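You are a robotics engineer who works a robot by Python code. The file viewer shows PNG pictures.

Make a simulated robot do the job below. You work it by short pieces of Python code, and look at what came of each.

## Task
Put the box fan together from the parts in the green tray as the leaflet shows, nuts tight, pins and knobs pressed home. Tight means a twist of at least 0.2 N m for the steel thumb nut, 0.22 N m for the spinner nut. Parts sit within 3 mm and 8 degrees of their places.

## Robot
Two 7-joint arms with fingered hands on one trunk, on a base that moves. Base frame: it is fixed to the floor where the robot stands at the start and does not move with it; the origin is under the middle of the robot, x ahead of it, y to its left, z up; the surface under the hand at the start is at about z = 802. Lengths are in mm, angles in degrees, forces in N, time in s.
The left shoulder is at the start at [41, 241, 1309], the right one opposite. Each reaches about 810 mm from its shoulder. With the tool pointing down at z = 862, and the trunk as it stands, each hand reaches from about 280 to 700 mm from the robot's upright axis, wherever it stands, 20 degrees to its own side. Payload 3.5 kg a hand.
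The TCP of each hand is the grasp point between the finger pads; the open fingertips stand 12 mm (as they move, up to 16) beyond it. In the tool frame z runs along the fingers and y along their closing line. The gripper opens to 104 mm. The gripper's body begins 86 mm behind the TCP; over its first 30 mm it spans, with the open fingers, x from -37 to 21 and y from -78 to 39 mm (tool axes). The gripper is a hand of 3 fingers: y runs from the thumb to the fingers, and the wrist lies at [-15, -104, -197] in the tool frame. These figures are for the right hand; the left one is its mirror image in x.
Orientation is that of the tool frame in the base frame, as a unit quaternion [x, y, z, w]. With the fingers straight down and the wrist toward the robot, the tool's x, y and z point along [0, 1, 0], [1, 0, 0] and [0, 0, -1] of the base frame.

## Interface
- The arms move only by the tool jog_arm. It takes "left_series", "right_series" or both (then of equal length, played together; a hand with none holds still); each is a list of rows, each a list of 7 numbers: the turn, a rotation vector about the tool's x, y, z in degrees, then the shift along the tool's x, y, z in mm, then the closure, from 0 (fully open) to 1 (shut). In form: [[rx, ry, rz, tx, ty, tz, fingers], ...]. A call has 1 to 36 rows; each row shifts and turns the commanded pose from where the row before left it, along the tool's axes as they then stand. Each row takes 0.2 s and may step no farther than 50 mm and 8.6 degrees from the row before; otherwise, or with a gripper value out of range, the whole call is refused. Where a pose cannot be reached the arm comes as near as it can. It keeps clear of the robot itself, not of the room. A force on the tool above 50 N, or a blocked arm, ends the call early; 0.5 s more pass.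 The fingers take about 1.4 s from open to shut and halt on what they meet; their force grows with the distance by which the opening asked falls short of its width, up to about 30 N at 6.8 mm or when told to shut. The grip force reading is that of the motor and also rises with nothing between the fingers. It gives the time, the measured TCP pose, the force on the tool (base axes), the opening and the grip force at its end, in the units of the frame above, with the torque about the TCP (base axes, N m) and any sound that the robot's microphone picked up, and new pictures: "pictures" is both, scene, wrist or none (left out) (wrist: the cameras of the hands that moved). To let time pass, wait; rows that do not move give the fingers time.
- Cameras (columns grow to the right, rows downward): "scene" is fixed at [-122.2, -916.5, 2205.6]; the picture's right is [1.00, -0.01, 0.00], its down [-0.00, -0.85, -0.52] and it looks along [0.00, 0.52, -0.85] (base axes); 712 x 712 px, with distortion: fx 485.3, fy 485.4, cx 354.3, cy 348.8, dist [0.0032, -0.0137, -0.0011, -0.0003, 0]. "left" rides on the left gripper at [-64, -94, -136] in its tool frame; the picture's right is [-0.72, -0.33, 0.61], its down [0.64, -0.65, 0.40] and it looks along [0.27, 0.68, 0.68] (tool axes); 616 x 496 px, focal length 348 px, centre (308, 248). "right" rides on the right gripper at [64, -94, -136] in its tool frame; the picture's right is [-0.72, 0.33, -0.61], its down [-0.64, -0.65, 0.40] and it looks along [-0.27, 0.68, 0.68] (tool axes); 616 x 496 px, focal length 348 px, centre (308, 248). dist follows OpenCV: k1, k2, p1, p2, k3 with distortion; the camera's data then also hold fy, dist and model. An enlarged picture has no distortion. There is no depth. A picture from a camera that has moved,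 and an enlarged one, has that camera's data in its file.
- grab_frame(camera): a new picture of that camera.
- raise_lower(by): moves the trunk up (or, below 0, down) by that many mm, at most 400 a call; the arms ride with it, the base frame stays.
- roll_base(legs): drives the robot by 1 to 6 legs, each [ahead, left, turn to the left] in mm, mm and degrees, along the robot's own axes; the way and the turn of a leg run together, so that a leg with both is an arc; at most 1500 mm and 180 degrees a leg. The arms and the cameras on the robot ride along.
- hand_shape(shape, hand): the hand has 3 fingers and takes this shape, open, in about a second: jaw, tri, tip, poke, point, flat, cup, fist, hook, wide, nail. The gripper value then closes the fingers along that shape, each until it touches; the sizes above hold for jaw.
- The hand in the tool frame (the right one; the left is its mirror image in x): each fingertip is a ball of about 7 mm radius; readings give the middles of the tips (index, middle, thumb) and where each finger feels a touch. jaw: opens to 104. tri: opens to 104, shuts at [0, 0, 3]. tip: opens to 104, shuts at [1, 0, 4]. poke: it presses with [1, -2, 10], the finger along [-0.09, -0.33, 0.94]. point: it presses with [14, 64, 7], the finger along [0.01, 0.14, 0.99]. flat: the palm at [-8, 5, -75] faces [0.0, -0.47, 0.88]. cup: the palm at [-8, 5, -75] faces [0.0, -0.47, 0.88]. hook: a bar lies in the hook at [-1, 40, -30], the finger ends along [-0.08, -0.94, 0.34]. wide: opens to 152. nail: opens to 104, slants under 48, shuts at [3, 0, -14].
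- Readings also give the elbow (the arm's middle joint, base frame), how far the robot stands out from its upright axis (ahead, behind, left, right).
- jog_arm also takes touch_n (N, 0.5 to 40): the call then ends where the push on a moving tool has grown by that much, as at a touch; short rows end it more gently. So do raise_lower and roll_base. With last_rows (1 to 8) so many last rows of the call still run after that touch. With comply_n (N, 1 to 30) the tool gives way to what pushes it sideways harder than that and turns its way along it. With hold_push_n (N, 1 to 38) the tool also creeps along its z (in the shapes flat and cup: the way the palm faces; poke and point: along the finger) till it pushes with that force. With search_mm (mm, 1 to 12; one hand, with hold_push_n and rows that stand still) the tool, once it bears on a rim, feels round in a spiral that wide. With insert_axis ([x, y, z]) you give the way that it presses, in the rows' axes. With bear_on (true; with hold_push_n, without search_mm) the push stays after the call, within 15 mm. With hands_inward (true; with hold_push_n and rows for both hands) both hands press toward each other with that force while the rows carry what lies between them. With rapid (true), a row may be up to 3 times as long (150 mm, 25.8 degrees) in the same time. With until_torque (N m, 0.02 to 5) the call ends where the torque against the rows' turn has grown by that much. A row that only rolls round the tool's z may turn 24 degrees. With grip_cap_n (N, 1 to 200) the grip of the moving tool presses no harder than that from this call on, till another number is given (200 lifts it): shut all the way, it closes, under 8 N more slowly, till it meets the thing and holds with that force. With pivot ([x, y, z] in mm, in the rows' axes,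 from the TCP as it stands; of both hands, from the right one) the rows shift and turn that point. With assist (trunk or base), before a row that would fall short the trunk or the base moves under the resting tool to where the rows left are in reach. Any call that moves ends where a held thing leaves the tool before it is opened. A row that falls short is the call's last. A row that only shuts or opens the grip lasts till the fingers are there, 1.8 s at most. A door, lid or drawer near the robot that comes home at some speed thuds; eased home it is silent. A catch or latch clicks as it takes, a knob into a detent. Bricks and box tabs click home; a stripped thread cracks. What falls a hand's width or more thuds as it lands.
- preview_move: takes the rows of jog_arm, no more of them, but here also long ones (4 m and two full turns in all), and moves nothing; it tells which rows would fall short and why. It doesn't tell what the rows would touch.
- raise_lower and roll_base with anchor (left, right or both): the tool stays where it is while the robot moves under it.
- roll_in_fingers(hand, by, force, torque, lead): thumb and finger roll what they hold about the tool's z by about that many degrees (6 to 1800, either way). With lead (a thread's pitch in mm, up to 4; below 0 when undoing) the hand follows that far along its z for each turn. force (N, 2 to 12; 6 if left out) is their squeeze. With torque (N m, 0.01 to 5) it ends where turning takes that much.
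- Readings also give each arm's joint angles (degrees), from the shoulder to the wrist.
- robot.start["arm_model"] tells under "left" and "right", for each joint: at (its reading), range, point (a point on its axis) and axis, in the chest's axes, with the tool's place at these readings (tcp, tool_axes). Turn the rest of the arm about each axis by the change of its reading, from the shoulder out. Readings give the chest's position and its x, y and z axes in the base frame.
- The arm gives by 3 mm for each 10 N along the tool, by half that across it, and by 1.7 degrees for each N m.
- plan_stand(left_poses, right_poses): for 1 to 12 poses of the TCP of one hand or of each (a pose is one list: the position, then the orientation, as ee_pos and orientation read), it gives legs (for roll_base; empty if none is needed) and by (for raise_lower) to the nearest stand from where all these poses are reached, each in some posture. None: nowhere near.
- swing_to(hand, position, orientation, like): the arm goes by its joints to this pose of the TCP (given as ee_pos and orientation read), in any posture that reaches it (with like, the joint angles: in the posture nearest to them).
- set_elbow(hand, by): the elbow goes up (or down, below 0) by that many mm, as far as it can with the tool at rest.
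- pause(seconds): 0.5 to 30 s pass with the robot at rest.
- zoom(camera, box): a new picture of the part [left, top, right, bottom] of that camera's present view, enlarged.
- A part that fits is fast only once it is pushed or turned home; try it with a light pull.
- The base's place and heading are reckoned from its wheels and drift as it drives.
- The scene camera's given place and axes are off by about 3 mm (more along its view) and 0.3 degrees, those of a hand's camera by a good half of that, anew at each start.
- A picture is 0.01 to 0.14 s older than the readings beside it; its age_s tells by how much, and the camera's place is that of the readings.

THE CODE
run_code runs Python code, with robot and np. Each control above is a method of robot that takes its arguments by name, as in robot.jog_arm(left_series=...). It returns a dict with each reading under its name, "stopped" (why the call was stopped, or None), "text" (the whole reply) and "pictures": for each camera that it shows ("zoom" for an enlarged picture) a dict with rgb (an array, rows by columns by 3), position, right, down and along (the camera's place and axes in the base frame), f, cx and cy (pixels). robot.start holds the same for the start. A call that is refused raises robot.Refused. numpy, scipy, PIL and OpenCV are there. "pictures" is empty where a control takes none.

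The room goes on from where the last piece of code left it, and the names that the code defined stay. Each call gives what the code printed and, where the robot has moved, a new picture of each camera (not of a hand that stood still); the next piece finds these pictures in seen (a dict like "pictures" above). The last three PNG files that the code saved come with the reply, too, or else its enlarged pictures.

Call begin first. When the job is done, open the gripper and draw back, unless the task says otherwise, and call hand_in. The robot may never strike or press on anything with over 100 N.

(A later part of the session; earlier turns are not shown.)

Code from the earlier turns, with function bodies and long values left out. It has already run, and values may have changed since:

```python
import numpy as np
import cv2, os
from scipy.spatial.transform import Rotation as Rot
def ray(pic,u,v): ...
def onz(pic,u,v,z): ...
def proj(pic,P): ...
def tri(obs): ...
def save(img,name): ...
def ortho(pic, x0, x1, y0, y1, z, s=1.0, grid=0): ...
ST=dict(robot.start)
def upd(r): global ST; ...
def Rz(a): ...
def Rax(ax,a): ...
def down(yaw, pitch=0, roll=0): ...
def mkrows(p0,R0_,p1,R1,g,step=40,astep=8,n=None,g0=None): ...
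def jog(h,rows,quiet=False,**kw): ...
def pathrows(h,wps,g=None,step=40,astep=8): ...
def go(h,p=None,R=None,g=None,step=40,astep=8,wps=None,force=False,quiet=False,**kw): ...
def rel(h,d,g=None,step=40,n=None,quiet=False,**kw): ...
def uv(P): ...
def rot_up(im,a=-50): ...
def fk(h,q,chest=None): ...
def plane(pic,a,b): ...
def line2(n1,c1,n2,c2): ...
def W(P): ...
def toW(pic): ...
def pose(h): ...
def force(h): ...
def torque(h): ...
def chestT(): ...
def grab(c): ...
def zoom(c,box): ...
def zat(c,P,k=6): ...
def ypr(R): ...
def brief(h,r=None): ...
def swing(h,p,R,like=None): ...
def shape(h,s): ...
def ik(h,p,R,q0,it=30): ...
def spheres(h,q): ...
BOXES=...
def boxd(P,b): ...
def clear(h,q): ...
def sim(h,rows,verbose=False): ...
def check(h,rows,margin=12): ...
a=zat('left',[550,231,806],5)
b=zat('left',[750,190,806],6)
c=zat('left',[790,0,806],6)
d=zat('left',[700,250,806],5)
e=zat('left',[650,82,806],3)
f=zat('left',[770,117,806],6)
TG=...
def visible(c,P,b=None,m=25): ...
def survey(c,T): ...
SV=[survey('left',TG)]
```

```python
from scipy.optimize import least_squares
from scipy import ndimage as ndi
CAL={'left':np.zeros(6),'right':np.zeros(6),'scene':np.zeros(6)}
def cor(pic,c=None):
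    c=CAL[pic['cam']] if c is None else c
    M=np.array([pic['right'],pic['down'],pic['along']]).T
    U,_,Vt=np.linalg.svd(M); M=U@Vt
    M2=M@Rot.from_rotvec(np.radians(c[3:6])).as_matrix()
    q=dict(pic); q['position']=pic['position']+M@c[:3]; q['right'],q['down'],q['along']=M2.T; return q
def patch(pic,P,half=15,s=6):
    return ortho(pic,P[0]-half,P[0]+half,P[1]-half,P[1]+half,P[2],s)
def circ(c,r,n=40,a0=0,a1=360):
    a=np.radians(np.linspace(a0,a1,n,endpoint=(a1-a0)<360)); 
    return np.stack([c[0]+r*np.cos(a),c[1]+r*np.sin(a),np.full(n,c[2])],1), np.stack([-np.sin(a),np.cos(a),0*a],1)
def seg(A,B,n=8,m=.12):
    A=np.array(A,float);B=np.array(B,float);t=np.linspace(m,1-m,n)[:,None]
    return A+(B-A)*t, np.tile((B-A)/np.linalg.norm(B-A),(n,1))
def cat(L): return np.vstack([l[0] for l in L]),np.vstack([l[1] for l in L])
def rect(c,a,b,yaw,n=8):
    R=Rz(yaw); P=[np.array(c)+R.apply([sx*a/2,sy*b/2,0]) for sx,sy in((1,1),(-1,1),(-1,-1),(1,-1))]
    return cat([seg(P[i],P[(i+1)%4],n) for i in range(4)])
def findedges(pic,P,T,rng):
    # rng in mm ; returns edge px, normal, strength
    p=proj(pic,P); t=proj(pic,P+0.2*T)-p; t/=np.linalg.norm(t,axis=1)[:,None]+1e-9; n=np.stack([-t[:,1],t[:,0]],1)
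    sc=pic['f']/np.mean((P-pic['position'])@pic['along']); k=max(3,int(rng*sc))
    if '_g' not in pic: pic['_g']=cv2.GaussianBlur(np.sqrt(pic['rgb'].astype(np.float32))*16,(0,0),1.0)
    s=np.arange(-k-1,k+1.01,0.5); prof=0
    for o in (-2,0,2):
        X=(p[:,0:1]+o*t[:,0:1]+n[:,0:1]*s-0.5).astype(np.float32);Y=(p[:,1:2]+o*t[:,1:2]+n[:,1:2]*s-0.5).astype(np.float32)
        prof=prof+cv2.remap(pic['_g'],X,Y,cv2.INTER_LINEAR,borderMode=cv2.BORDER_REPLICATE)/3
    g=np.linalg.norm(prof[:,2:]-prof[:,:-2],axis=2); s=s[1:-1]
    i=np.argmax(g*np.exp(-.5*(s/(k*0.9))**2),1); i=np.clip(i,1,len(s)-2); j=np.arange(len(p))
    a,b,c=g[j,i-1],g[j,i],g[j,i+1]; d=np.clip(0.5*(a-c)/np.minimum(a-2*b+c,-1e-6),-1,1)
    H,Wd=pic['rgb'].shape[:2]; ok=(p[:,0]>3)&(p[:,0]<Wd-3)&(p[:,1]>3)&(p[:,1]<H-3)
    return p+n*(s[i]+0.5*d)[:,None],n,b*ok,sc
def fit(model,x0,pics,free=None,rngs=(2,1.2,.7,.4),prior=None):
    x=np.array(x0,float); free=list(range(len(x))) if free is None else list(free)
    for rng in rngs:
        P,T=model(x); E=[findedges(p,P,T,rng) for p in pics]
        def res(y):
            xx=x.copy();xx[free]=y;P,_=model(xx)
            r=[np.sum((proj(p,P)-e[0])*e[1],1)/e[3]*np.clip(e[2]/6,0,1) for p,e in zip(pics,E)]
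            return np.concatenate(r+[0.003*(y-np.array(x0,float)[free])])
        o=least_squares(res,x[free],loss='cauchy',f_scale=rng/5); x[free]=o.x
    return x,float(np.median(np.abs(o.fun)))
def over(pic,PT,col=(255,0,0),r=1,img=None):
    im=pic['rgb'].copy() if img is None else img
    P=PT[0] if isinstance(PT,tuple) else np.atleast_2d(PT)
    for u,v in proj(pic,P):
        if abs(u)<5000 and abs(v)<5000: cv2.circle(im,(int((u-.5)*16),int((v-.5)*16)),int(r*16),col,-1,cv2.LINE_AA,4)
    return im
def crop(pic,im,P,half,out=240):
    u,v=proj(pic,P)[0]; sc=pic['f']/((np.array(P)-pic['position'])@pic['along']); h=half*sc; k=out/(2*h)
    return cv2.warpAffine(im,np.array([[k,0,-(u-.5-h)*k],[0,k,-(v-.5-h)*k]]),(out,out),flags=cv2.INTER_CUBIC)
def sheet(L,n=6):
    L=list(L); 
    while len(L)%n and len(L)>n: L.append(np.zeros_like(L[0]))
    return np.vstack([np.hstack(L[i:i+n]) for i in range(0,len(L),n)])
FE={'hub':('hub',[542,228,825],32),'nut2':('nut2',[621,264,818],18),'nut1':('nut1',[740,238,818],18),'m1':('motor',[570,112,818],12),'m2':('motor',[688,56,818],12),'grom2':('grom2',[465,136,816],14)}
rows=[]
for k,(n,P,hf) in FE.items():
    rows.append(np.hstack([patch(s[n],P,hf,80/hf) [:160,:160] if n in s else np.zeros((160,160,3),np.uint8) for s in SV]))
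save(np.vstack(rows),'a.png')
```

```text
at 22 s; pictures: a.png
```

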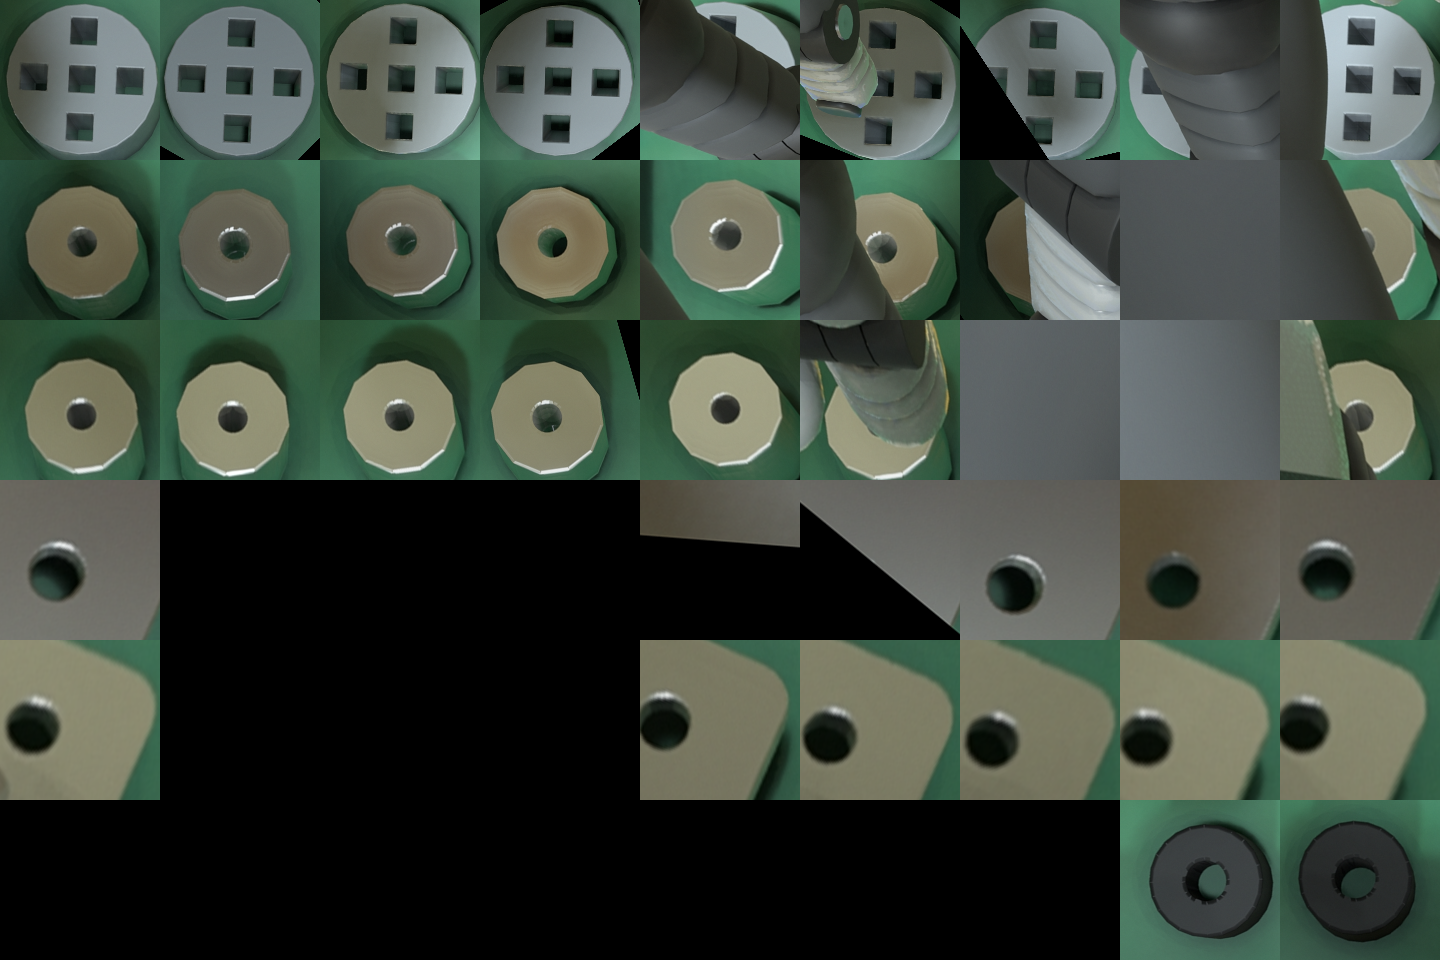

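```python
def m_hub(x): # cx,cy,cz,yaw,side,pitch
    R=Rz(x[3]); return cat([rect(x[:3]+R.apply([a*x[5],b*x[5],0]),x[4],x[4],x[3],5) for a,b in((0,0),(1,0),(-1,0),(0,1),(0,-1))])
def m_ring(x): return cat([circ(x[:3],x[3],40),circ(x[:3],x[4],20)])
def m_circ(x): return circ(x[:3],x[3],30)
OB=[];ims=[]
def addobs(name,key,model,x0,views,free,rngs=(2.5,1.5,.8,.5),half=18):
    for i in views:
        pic=SV[i][key]; x,r=fit(model,x0,[pic],free,rngs); u,v=proj(pic,x[:3])[0]
        OB.append((name,i,pic,u,v)); ims.append(crop(pic,over(pic,model(x)),x[:3],half,200)); print(name,i,x,round(r,3))
addobs('hub','hub',m_hub,[542,228,825,-2,10.6,19.2],[0,1,2,3,5,6,8],[0,1,3,4,5],half=32)
addobs('nut2','nut2',m_ring,[620.5,264,818,12.4,3.3],[0,1,2,3,4],[0,1,3,4])
addobs('nut1','nut1',m_ring,[736.5,238.5,818,12.4,3.3],[0,1,2,3,4],[0,1,3,4])
addobs('m1','motor',m_circ,[567.5,116.2,818,4.3],[0,6,7,8],[0,1,3],half=10)
addobs('m2','motor',m_circ,[686.5,64,818,4.1],[0,4,5,6,7,8],[0,1,3],half=10)
addobs('grom2','grom2',m_ring,[464.7,135,816,9.7,3.7],[7,8],[0,1,3,4],rngs=(1.5,1,.5))
save(sheet(ims,8),'a.png')
```

```text
hub 0 [542.34 227.23 825.    -2.53  10.73  19.16] 0.027
hub 1 [541.7  228.19 825.    -2.4   10.73  19.1 ] 0.034
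hub 2 [542.65 227.46 825.    -2.46  10.6   19.09] 0.049
hub 3 [541.52 228.83 825.    -1.95  10.72  19.02] 0.044
hub 5 [540.88 227.82 825.    -2.58  10.74  19.13] 0.046
hub 6 [541.02 227.51 825.    -2.67  10.67  19.05] 0.021
hub 8 [542.17 228.28 825.    -2.5   10.62  19.16] 0.025
nut2 0 [620.38 263.5  818.    12.62   3.21] 0.074
nut2 1 [619.89 265.19 818.    12.47   3.3 ] 0.064
nut2 2 [620.85 263.52 818.    12.46   3.29] 0.08
nut2 3 [620.38 265.68 818.    12.43   3.29] 0.036
nut2 4 [621.91 262.45 818.    12.52   3.23] 0.052
nut1 0 [736.44 237.62 818.    12.63   3.17] 0.069
nut1 1 [735.83 239.59 818.    12.6    3.22] 0.05
nut1 2 [736.24 238.08 818.    12.49   3.23] 0.063
nut1 3 [735.99 240.87 818.    12.45   3.3 ] 0.048
nut1 4 [737.85 236.72 818.    12.61   3.2 ] 0.047
m1 0 [567.19 115.83 818.     3.45] 0.071
m1 6 [565.58 116.38 818.     3.45] 0.074
m1 7 [566.05 115.72 818.     3.28] 0.087
m1 8 [567.14 116.89 818.     3.29] 0.077
m2 0 [686.81  63.07 818.     3.64] 0.041
m2 4 [687.46  64.36 818.     3.77] 0.073
m2 5 [685.4   63.57 818.     3.75] 0.029
m2 6 [684.72  63.23 818.     3.63] 0.028
m2 7 [684.94  64.14 818.     3.56] 0.029
m2 8 [687.01  64.64 818.     3.67] 0.026
grom2 7 [464.67 135.21 816.     9.61   3.67] 0.097
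grom2 8 [464.58 136.33 816.    10.41   2.65] 0.209
at 22 s; pictures: a.png
```

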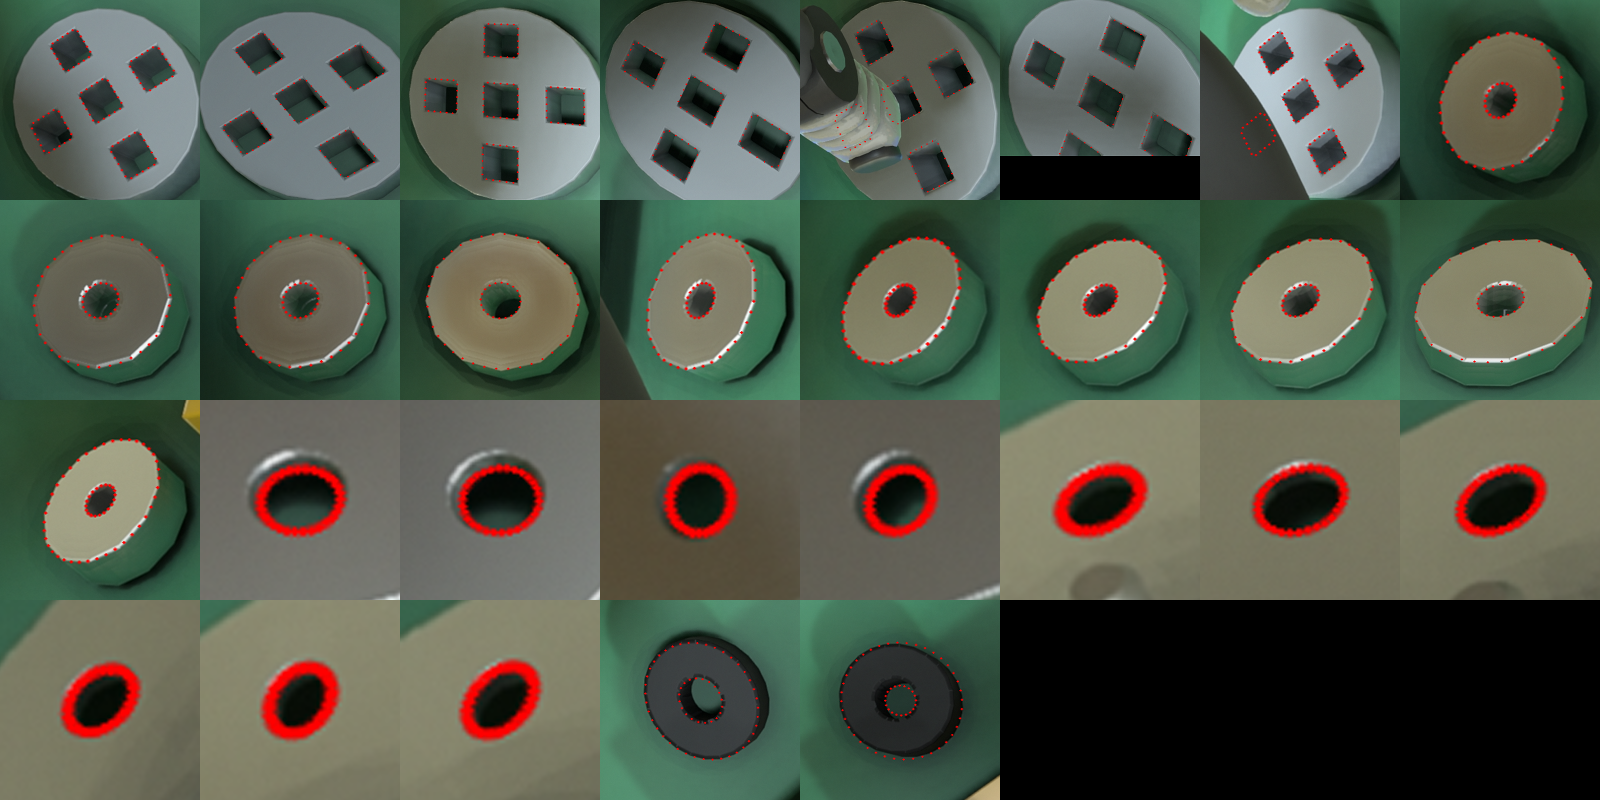

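```python
def BA(OB,cams=('left',),sig=(0.4,0.08),verbose=True):
    names=sorted({o[0] for o in OB}); views=sorted({(o[2]['cam'],o[1]) for o in OB},key=str)
    P0={n:tri([(o[2],o[3],o[4]) for o in OB if o[0]==n])[0] for n in names}
    x0=np.r_[np.zeros(6*len(cams)),np.concatenate([P0[n] for n in names]),np.zeros(6*len(views))]
    nc=6*len(cams);npn=3*len(names)
    def res(x):
        r=[]
        for n,i,pic,u,v in OB:
            c=x[6*cams.index(pic['cam']):][:6]+x[nc+npn+6*views.index((pic['cam'],i)):][:6]
            q=cor(pic,c);P=x[nc+3*names.index(n):][:3]
            r+=list((proj(q,P)[0]-[u,v])*((P-q['position'])@q['along'])/q['f']/0.12)
        r+=list((x[:nc].reshape(-1,6)/np.array([1.7]*3+[.2]*3)).ravel())
        r+=list((x[nc+npn:].reshape(-1,6)/np.array([sig[0]]*3+[sig[1]]*3)).ravel())
        return np.array(r)
    o=least_squares(res,x0,loss='soft_l1',f_scale=2.0); x=o.x
    cov=np.linalg.inv(o.jac.T@o.jac); sd=np.sqrt(np.diag(cov))
    if verbose:
        for j,c in enumerate(cams): print(c,x[6*j:6*j+6],'sd',sd[6*j:6*j+6])
        for j,n in enumerate(names): print(n,x[nc+3*j:][:3],'sd',sd[nc+3*j:][:3])
        print(x[nc+npn:].reshape(-1,6)); print('rms',np.sqrt(np.mean(o.fun[:2*len(OB)]**2))*0.12, 'cost',o.cost)
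    return {c:x[6*j:6*j+6] for j,c in enumerate(cams)},{n:x[nc+3*j:][:3] for j,n in enumerate(names)}
OB1=[o for o in OB if o[0]!='grom2']
c,Pn=BA(OB1)
c2,Pn2=BA(OB1,sig=(0.8,0.2))
```

```text
left [-0.07  1.02  0.53 -0.12 -0.02  0.02] sd [0.95 0.84 1.02 0.14 0.1  0.12]
hub [541.05 228.92 823.94] sd [0.51 0.51 1.62]
m1 [566.13 117.58 816.68] sd [0.57 0.58 1.65]
m2 [683.84  65.83 818.75] sd [0.87 0.74 1.78]
nut1 [737.82 240.59 813.68] sd [0.99 0.74 1.84]
nut2 [620.64 266.27 814.04] sd [0.64 0.6  1.7 ]
[[-0.    0.18 -0.05 -0.1  -0.   -0.02]
 [ 0.28 -0.14  0.16 -0.01  0.06 -0.02]
 [-0.58  0.15 -0.46  0.03 -0.07  0.02]
 [ 0.12 -0.29 -0.19  0.24  0.13  0.15]
 [-0.11  0.52  0.18 -0.13 -0.05  0.02]
 [ 0.1  -0.2   0.97  0.01 -0.04 -0.02]
 [-0.04 -0.01 -0.13 -0.04 -0.03 -0.07]
 [-0.24  0.01 -0.27  0.03 -0.06  0.01]
 [ 0.4  -0.1   0.11  0.01  0.07 -0.02]]
rms 0.04772275040790052 cost 21.808960231590447
left [-0.22  1.08  0.38 -0.07 -0.   -0.01] sd [1.19 1.07 1.28 0.17 0.14 0.16]
hub [541.05 228.81 824.14] sd [0.95 0.9  2.31]
m1 [566.12 117.51 817.11] sd [1.02 1.01 2.34]
m2 [684.02  65.76 818.97] sd [1.59 1.24 2.59]
nut1 [737.83 240.4  813.95] sd [1.85 1.18 2.65]
nut2 [620.7  266.15 814.18] sd [1.19 1.05 2.44]
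[[ 0.    0.19  0.05 -0.12 -0.   -0.03]
 [ 0.23 -0.14  0.23 -0.02  0.08 -0.03]
 [-0.51  0.28 -0.69  0.04 -0.08  0.05]
 [ 0.08 -0.23 -0.23  0.25  0.16  0.2 ]
 [-0.06  0.38  0.26 -0.17 -0.05  0.01]
 [ 0.22 -0.19  1.06  0.   -0.06 -0.05]
 [-0.15 -0.11 -0.12 -0.08 -0.04 -0.13]
 [-0.23  0.16 -0.56  0.05 -0.08  0.03]
 [ 0.36 -0.1   0.18 -0.    0.08 -0.04]]
rms 0.02012554705535315 cost 6.261605279676637
at 22 s; pictures: none, as the robot has not moved
```

```python
CAL['left']=c['left'].copy()
def wrap(p,c):
    p=toW(p); p['cam']=c
    if c!='scene': p['pose']=pose(c)
    q=cor(p); q['raw']=p; return q
def grab(c): return wrap(robot.grab_frame(camera=c)['pictures'][c],c)
def zoom(c,box): return wrap(robot.zoom(camera=c,box=[int(round(b)) for b in box])['pictures']['zoom'],c)
hz=zoom('right',[0,100,400,496]); hs=zoom('scene',[510,280,640,410])
save(np.hstack([ortho(hz,390,730,-340,-60,894,2.5,20),ortho(hz,390,730,-340,-60,815,2.5,20)]),'a.png')
save(np.hstack([ortho(hs,390,730,-340,-60,894,2.5,20),ortho(hs,390,730,-340,-60,815,2.5,20)]),'b.png')
```

```text
at 22 s; pictures: a.png, b.png
```

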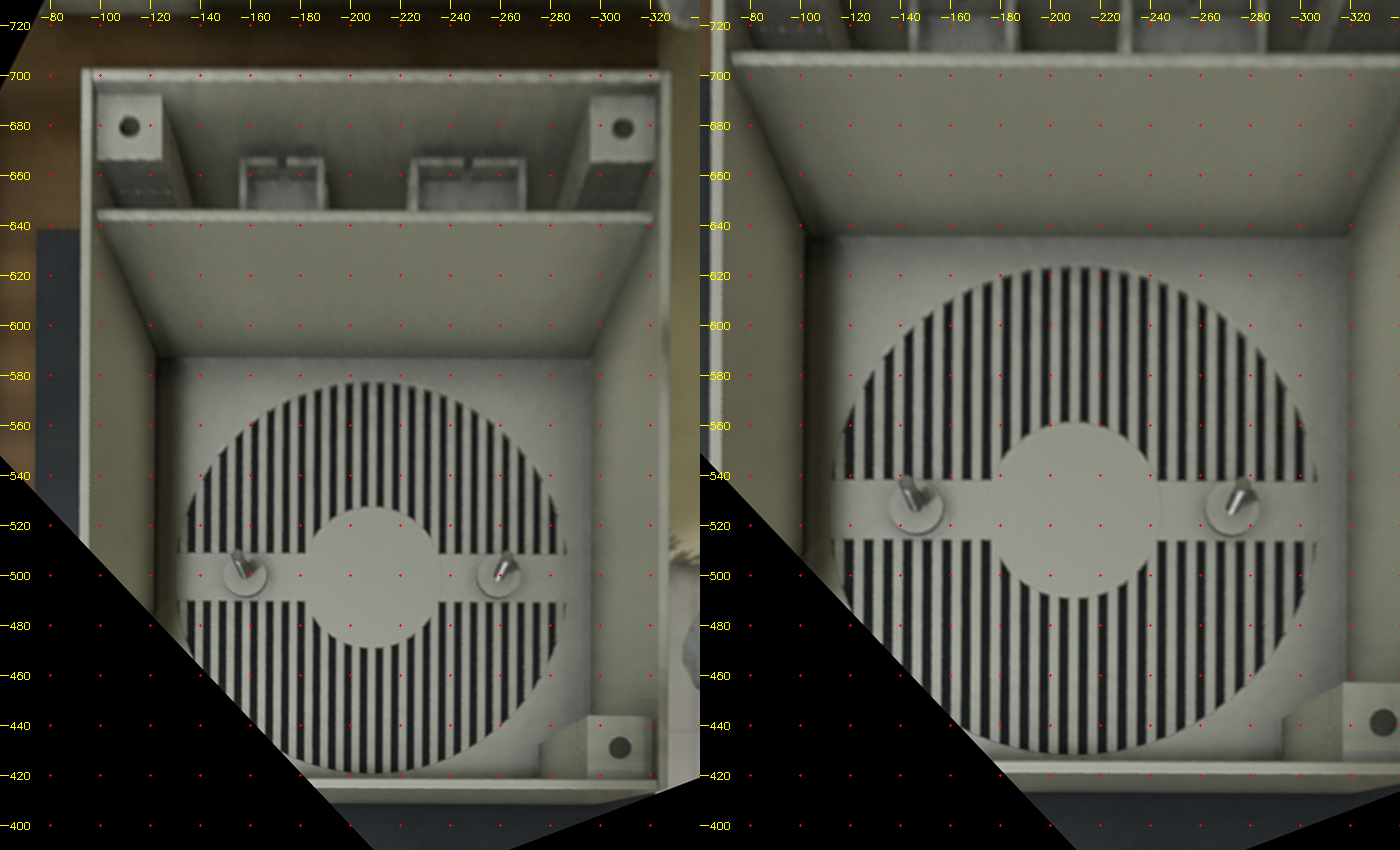

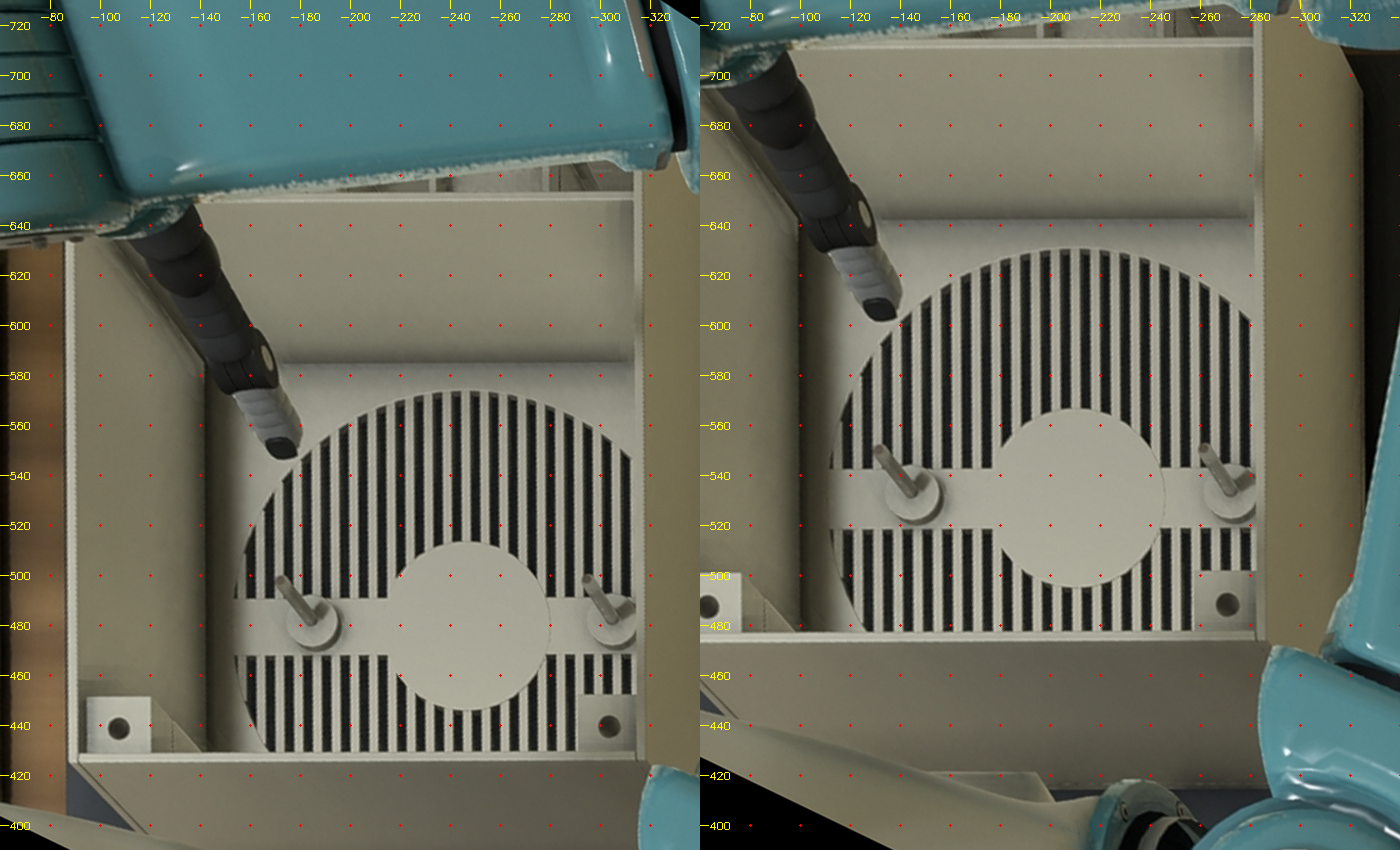

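```python
BOXES['housing']=([413,-328,800],[703,-92,900])
TH={'sL':([527,-146,825],6),'sR':([527,-273,825],6),'pFL':([679,-112,894],6),'pFR':([679,-309,894],6),'pNR':([431,-308,894],6),'pNL':([431,-111,894],6),'kL':([668,-170,865],6),'kR':([668,-250,865],6),'ctr':([527,-210,812],3)}
HV=[survey('right',TH)]
for p,R in [([530,-250,1010],down(0,-15)),([560,-300,1000],down(25,-10)),([520,-320,990],down(55,-5)),([520,-230,1000],down(-25,-15))]:
    go('right',p,R); HV.append(survey('right',TH)); print(list(HV[-1]),ST['right_joint angles'])
save(sheet([s['base']['rgb'] for s in HV[1:]],2),'a.png')
```

```text
right t=23.4 p=[ 529.07 -251.16 1011.2 ] ypr=[ -0.25 -15.11  -0.05] F=[-0.5 -0.7  0.1] T=[ 0.01 -0.01  0.  ] w=103.7 gf=0.0 elb=[ 445. -541. 1178.]
['base', 'sL', 'sR', 'pFL', 'pFR', 'kL', 'kR', 'ctr'] [107.8, 21.9, -79.9, 109.5, -101.6, 98.5, -95.1]
near (23, 'body', 'shelf', 3)
right t=24.7 p=[ 560.61 -298.59  998.9 ] ypr=[25.02 -9.76 -0.16] F=[ 1.3 -0.4 -0.1] T=[ 0.    0.01 -0.01] w=103.7 gf=0.0 elb=[ 417. -603. 1152.]
['base', 'sL', 'sR', 'pFL', 'pFR', 'kL', 'kR', 'ctr'] [103.3, 35.2, -78.3, 112.8, -104.4, 84.5, -128.5]
near (34, 'body', 'shelf', 0)
right t=26.0 p=[ 521.95 -319.13  991.5 ] ypr=[55.24 -4.69  0.27] F=[-0.6  0.6 -1.4] T=[ 0.01 -0.02 -0.01] w=103.7 gf=0.0 elb=[ 381. -654. 1136.]
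['base', 'sL', 'sR', 'pFL', 'pFR', 'pNR', 'pNL', 'kL', 'kR', 'ctr'] [96.9, 47.1, -74.2, 121.1, -95.2, 71.7, -161.3]
right t=28.6 p=[ 518.15 -231.18  998.2 ] ypr=[-25.05 -14.56  -0.42] F=[-0.1 -0.1  0.1] T=[ 0.04 -0.01  0.02] w=103.7 gf=0.1 elb=[ 444. -499. 1210.]
['base', 'sL', 'sR', 'pFL', 'pFR', 'pNR', 'kL', 'kR', 'ctr'] [114.6, 15.0, -89.6, 107.1, -95.9, 99.9, -65.4]
at 29 s; pictures: scene, right, a.png
```

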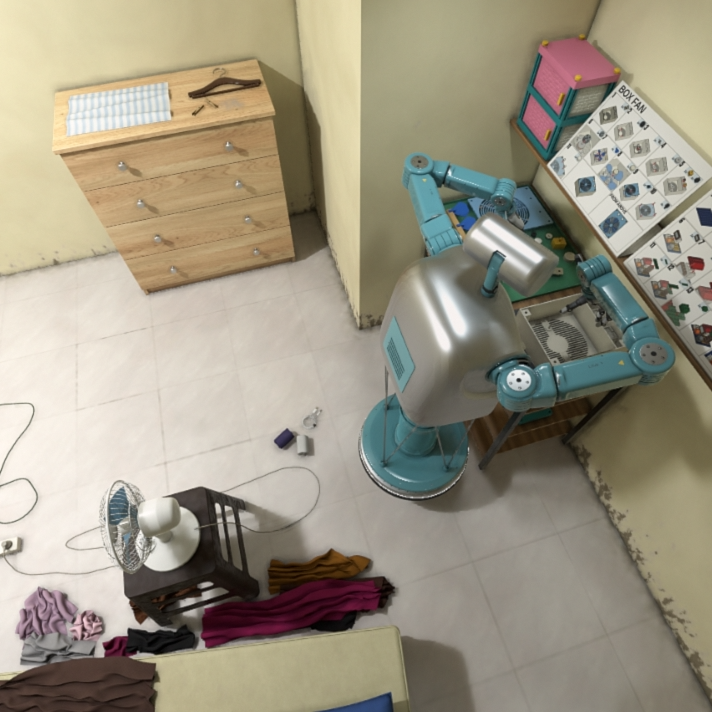

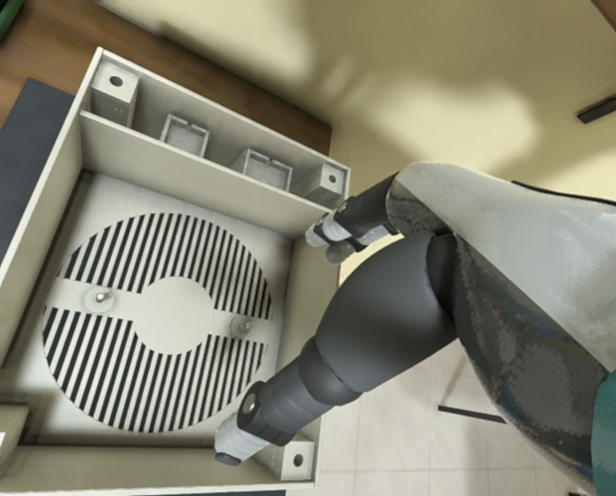

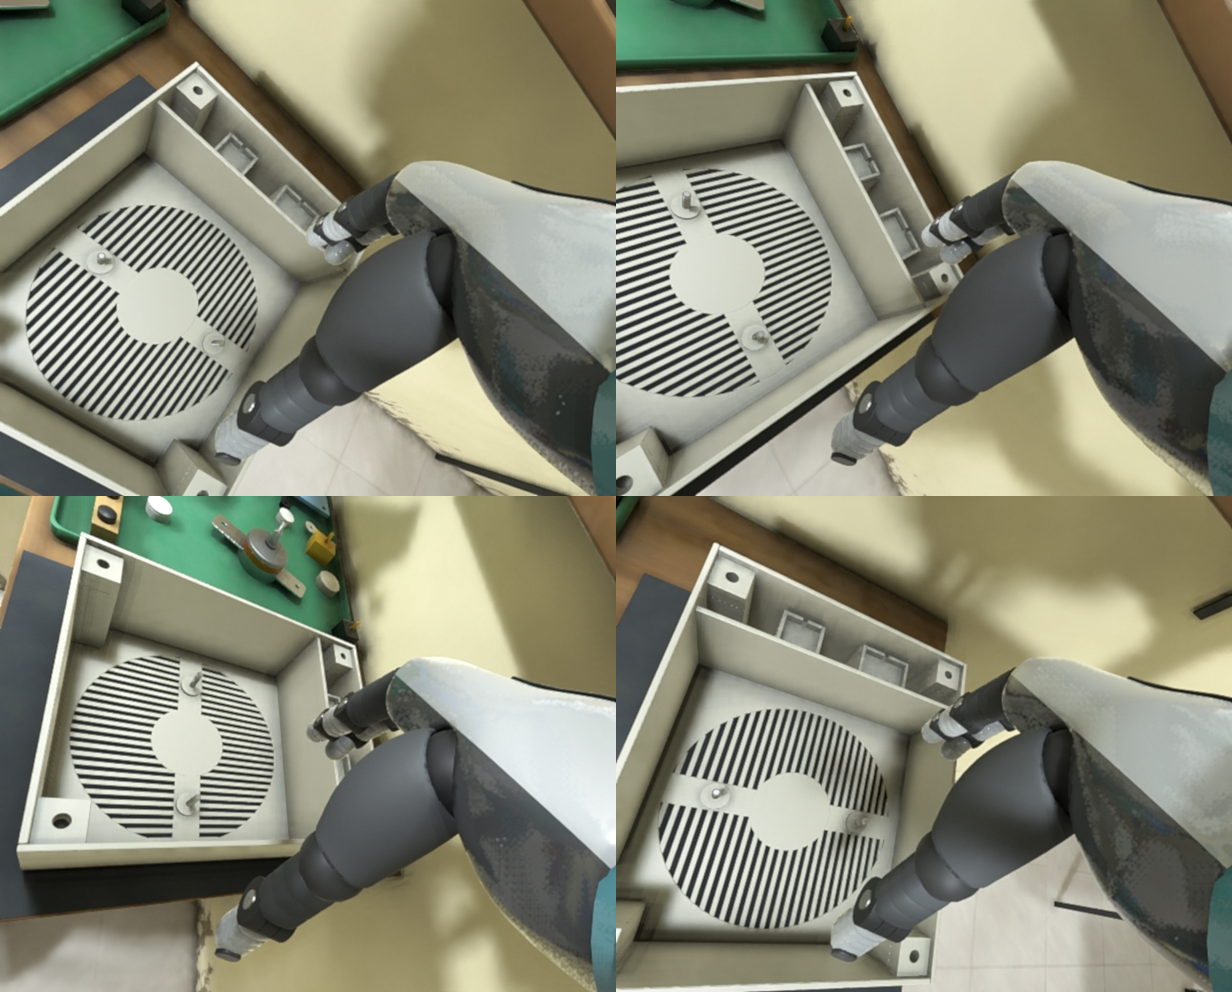

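```python
go('right',[520,-440,1020],down(55,0)); HV.append(survey('right',TH)); print(list(HV[-1]),ST['right_joint angles'])
go('left',[500,50,1010],down(-10,-10))
for p,R in [([520,-150,1000],down(-10,-15)),([570,-130,980],down(-40,-8)),([540,-170,985],down(20,-12))]:
    go('left',p,R); HV.append(survey('left',TH)); print(list(HV[-1]),ST['left_joint angles'])
save(sheet([s['base']['rgb'] for s in HV[5:]],2),'a.png')
```

```text
PREVIEW: right hand would fall short: row 11 (row 11: joint 7 at its end (1 is at the shoulder); short by 17.0 mm and 6.0 degrees; another posture of the arm reaches the last pose; with assist the robot looks for a place from which the rows are in reach)
right fingertips at the last pose, as now bent (base frame): [[635.0, -223.0, 1016.0], [651.0, -228.0, 1015.0], [602.0, -336.0, 1017.0]]
Traceback (most recent call last):
  File "code24", line 1, in <module>
    go('right',[520,-440,1020],down(55,0)); HV.append(survey('right',TH)); print(list(HV[-1]),ST['right_joint angles'])
    ~~^^^^^^^^^^^^^^^^^^^^^^^^^^^^^^^^^^^^
  File "code6", line 56, in go
    if not force and not check(h,rows): raise RuntimeError('not in reach')
                                        ^^^^^^^^^^^^^^^^^^^^^^^^^^^^^^^^^^
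RuntimeError: not in reach
at 29 s; pictures: scene
```

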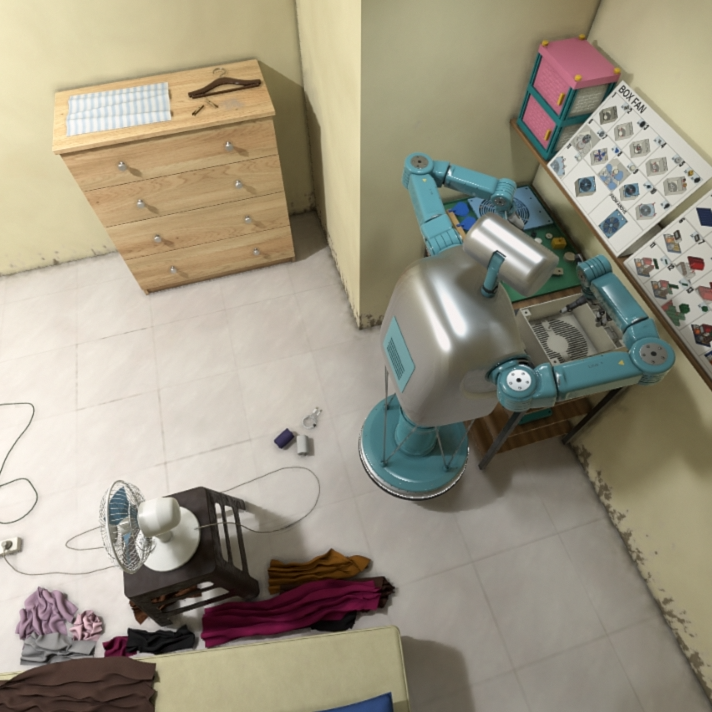

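```python
go('right',[430,-520,1060],down(10,5)); q=np.array(ST['right_joint angles']); print(q)
like=q.copy(); like[4]+=180; like[5]*=-1; like[6]+=180
qq,e=ik('right',np.array([430,-520,1060.]),down(10,5),[30,60,10,125,65,-95,20]); print(like,qq,e,fk('right',qq)[2][3])
# sweep of a plain joint interpolation
for tgt in (like,qq):
    print([ (fk('right',q+(tgt-q)*t)[0].round(0).tolist(),clear('right',q+(tgt-q)*t)[0]) for t in (0,.25,.5,.75,1)])
```

```text
PREVIEW: right hand would fall short: row 5, 6, 7, 8 (row 5: joint 4 at its end (1 is at the shoulder); short by 4.0 mm and 1.0 degrees; the last pose is in reach with the trunk moved by -50.0 mm; with assist the robot looks for a place from which the rows are in reach)
right fingertips at the last pose, as now bent (base frame): [[607.0, -350.0, 1061.0], [615.0, -365.0, 1060.0], [504.0, -407.0, 1053.0]]
Traceback (most recent call last):
  File "code25", line 1, in <module>
    go('right',[430,-520,1060],down(10,5)); q=np.array(ST['right_joint angles']); print(q)
    ~~^^^^^^^^^^^^^^^^^^^^^^^^^^^^^^^^^^^^
  File "code6", line 56, in go
    if not force and not check(h,rows): raise RuntimeError('not in reach')
                                        ^^^^^^^^^^^^^^^^^^^^^^^^^^^^^^^^^^
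RuntimeError: not in reach
at 29 s; pictures: scene
```

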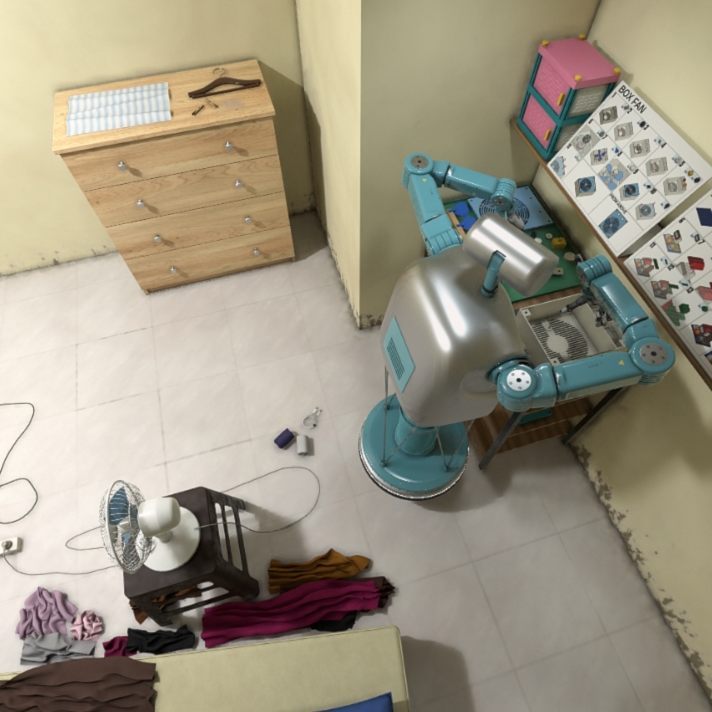

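```python
go('right',wps=[([520,-450,1010],down(-5,-5)),([420,-700,1010],down(-20,0))]); q=np.array(ST['right_joint angles']); print(q)
like=q.copy(); like[4]+=180; like[5]*=-1; like[6]+=180
qq,e=ik('right',np.array([420,-700,1010.]),down(-20,0),[20,60,20,120,65,-95,20]); print(like,qq,e,fk('right',qq)[2][3])
for tgt in (like,qq):
    for t in (0,.2,.4,.5,.6,.8,1): print(fk('right',q+(tgt-q)*t)[0].round(0).tolist(),clear('right',q+(tgt-q)*t)[0])
```

```text
right t=32.2 p=[ 418.9  -699.56 1008.6 ] ypr=[-20.3   -0.73   0.05] F=[ 1.6 -0.   0.7] T=[ 0.01  0.02 -0.02] w=103.7 gf=0.1 elb=[  63. -734. 1110.]
[ 115.   114.1  -81.   131.5 -101.3   80.4 -143.8]
[115.  114.1 -81.  131.5  78.7 -80.4  36.2] [   1.22   57.86   56.39  131.99   65.25 -111.33   25.96] 0.009916360892277959 [ 149.74 -715.42  985.69]
[420.0, -700.0, 1008.0] (163, 'knuck', 'shelf')
[476.0, -547.0, 1118.0] (127, 'knuck', 'shelf')
[501.0, -572.0, 1280.0] (118, 'knuck', 'shelf')
[514.0, -641.0, 1310.0] (114, 'knuck', 'shelf')
[524.0, -714.0, 1289.0] (109, 'knuck', 'shelf')
[510.0, -776.0, 1141.0] (109, 'knuck', 'shelf')
[420.0, -700.0, 1008.0] (163, 'knuck', 'shelf')
[420.0, -700.0, 1008.0] (163, 'knuck', 'shelf')
[501.0, -487.0, 1166.0] (95, 'knuck', 'shelf')
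[497.0, -440.0, 1372.0] (90, 'knuck', 'shelf')
[515.0, -508.0, 1424.0] (85, 'knuck', 'shelf')
[548.0, -601.0, 1406.0] (72, 'knuck', 'shelf')
[561.0, -720.0, 1204.0] (64, 'knuck', 'shelf')
[420.0, -700.0, 1010.0] (163, 'knuck', 'shelf')
at 32 s; pictures: scene, right
```

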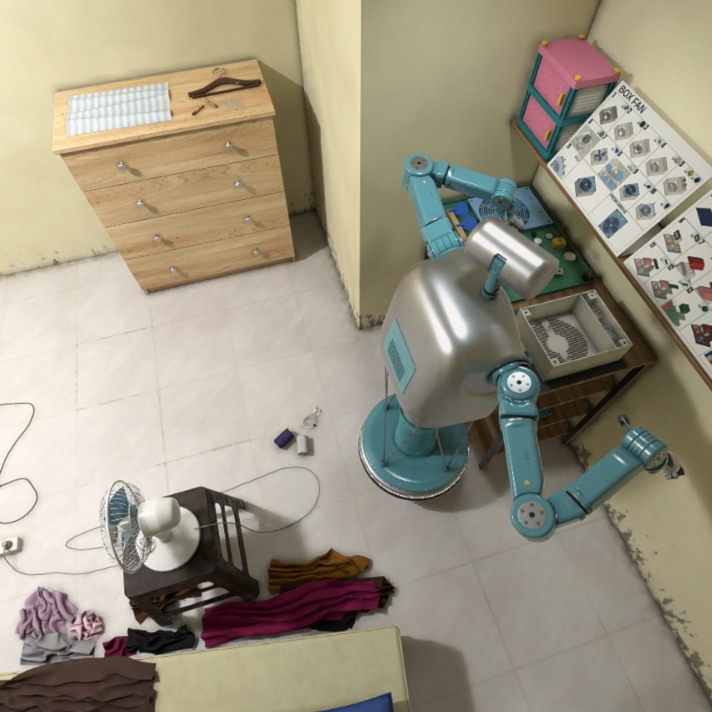

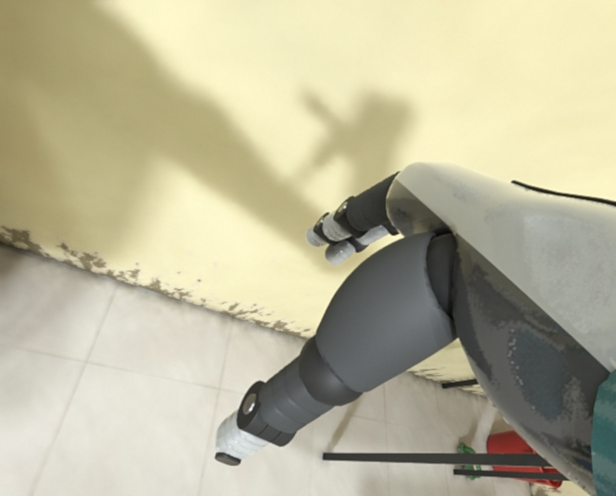

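```python
go('right',[250,-850,1000],down(-60,0)); q=np.array(ST['right_joint angles']); print(q)
like=q.copy(); like[4]+=180; like[5]*=-1; like[6]+=180
try:
    r=swing('right',[250,-850,1000],down(-60,0),like=like); print(ST['right_joint angles'])
except robot.Refused as e: print('refused',e)
```

```text
right t=33.8 p=[ 251.08 -850.56  998.8 ] ypr=[-59.84   0.22   0.53] F=[-0.5 -0.5  0.1] T=[-0.01 -0.03  0.04] w=103.7 gf=0.1 elb=[ -52. -660. 1092.]
[ 114.   139.9  -79.   123.2 -111.5   82.5 -141.2]
right t=39.7 p=[ 250.99 -849.8   997.9 ] ypr=[-59.95  -0.04  -0.11] F=[ 0.1 -0.5  0.4] T=[-0.02 -0.02  0.  ] w=103.7 gf=0.1 elb=[ -48. -663. 1087.]
[116.6, 139.3, -80.7, 123.5, 66.5, -84.9, 38.5]
at 40 s; pictures: scene, right
```

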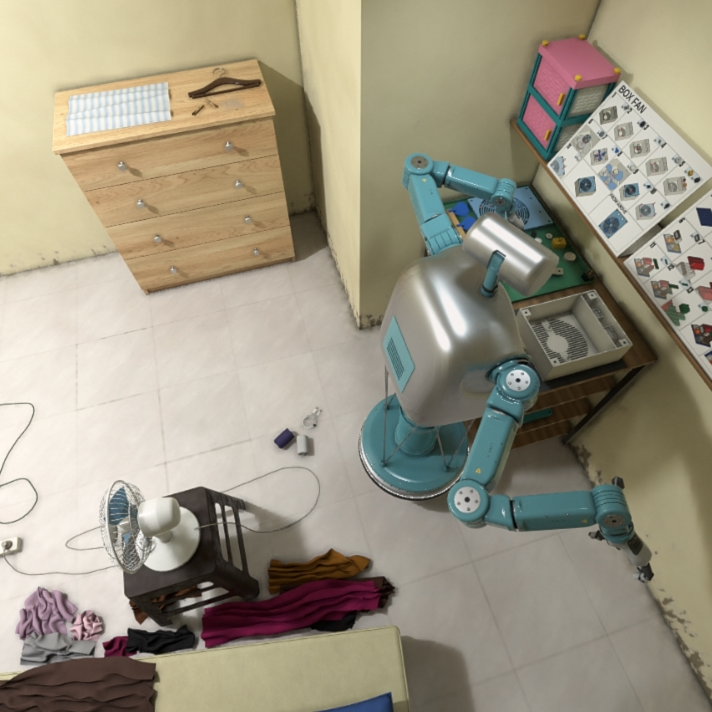

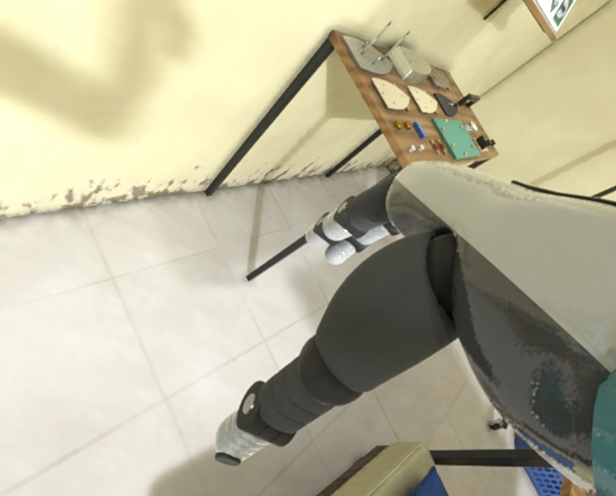

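```python
go('left',[520,50,1000],down(-10,-10))
for p,R in [([540,-130,990],down(-15,-15)),([570,-130,980],down(-45,-8)),([550,-170,975],down(20,-12))]:
    go('left',p,R); HV.append(survey('left',TH)); print(list(HV[-1]),ST['left_joint angles'])
save(sheet([s['base']['rgb'] for s in HV[5:]],3),'a.png')
```

```text
left t=41.0 p=[ 519.17   47.75 1000.5 ] ypr=[-9.74 -9.83 -0.03] F=[0.2 0.2 0.2] T=[0.   0.   0.04] w=103.9 gf=0.1 elb=[ 328.  275. 1064.]
left t=42.4 p=[ 541.61 -129.4   990.3 ] ypr=[-15.16 -15.35   0.2 ] F=[-0.5 -0.8  0.4] T=[-0.04  0.   -0.02] w=103.9 gf=0.1 elb=[ 441.  154. 1110.]
['base', 'sL', 'sR', 'pFL', 'pFR', 'kL', 'kR', 'ctr'] [91.7, 29.0, -66.7, 113.2, 69.8, -101.5, 62.5]
near (18, 'body', 'shelf', 3)
left t=44.3 p=[ 568.12 -131.28  980.4 ] ypr=[-44.91  -7.67  -0.13] F=[ 0.3 -0.2  0. ] T=[-0.04  0.03  0.03] w=103.9 gf=0.1 elb=[ 424.  177. 1092.]
['base', 'sL', 'sR', 'pFL', 'pFR', 'kL', 'kR', 'ctr'] [86.9, 34.1, -63.8, 110.6, 71.8, -84.9, 27.0]
near (22, 'body', 'shelf', 0)
left t=46.6 p=[ 549.68 -169.48  974.8 ] ypr=[ 20.18 -12.01  -0.18] F=[ 0.2 -0.6 -0.6] T=[ 0.02  0.02 -0.03] w=103.9 gf=0.1 elb=[ 455.   97. 1151.]
['base', 'sL', 'sR', 'pFL', 'pFR', 'kL', 'kR', 'ctr'] [102.0, 18.9, -82.5, 107.7, 69.7, -104.9, 105.5]
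at 47 s; pictures: scene, left, a.png
```

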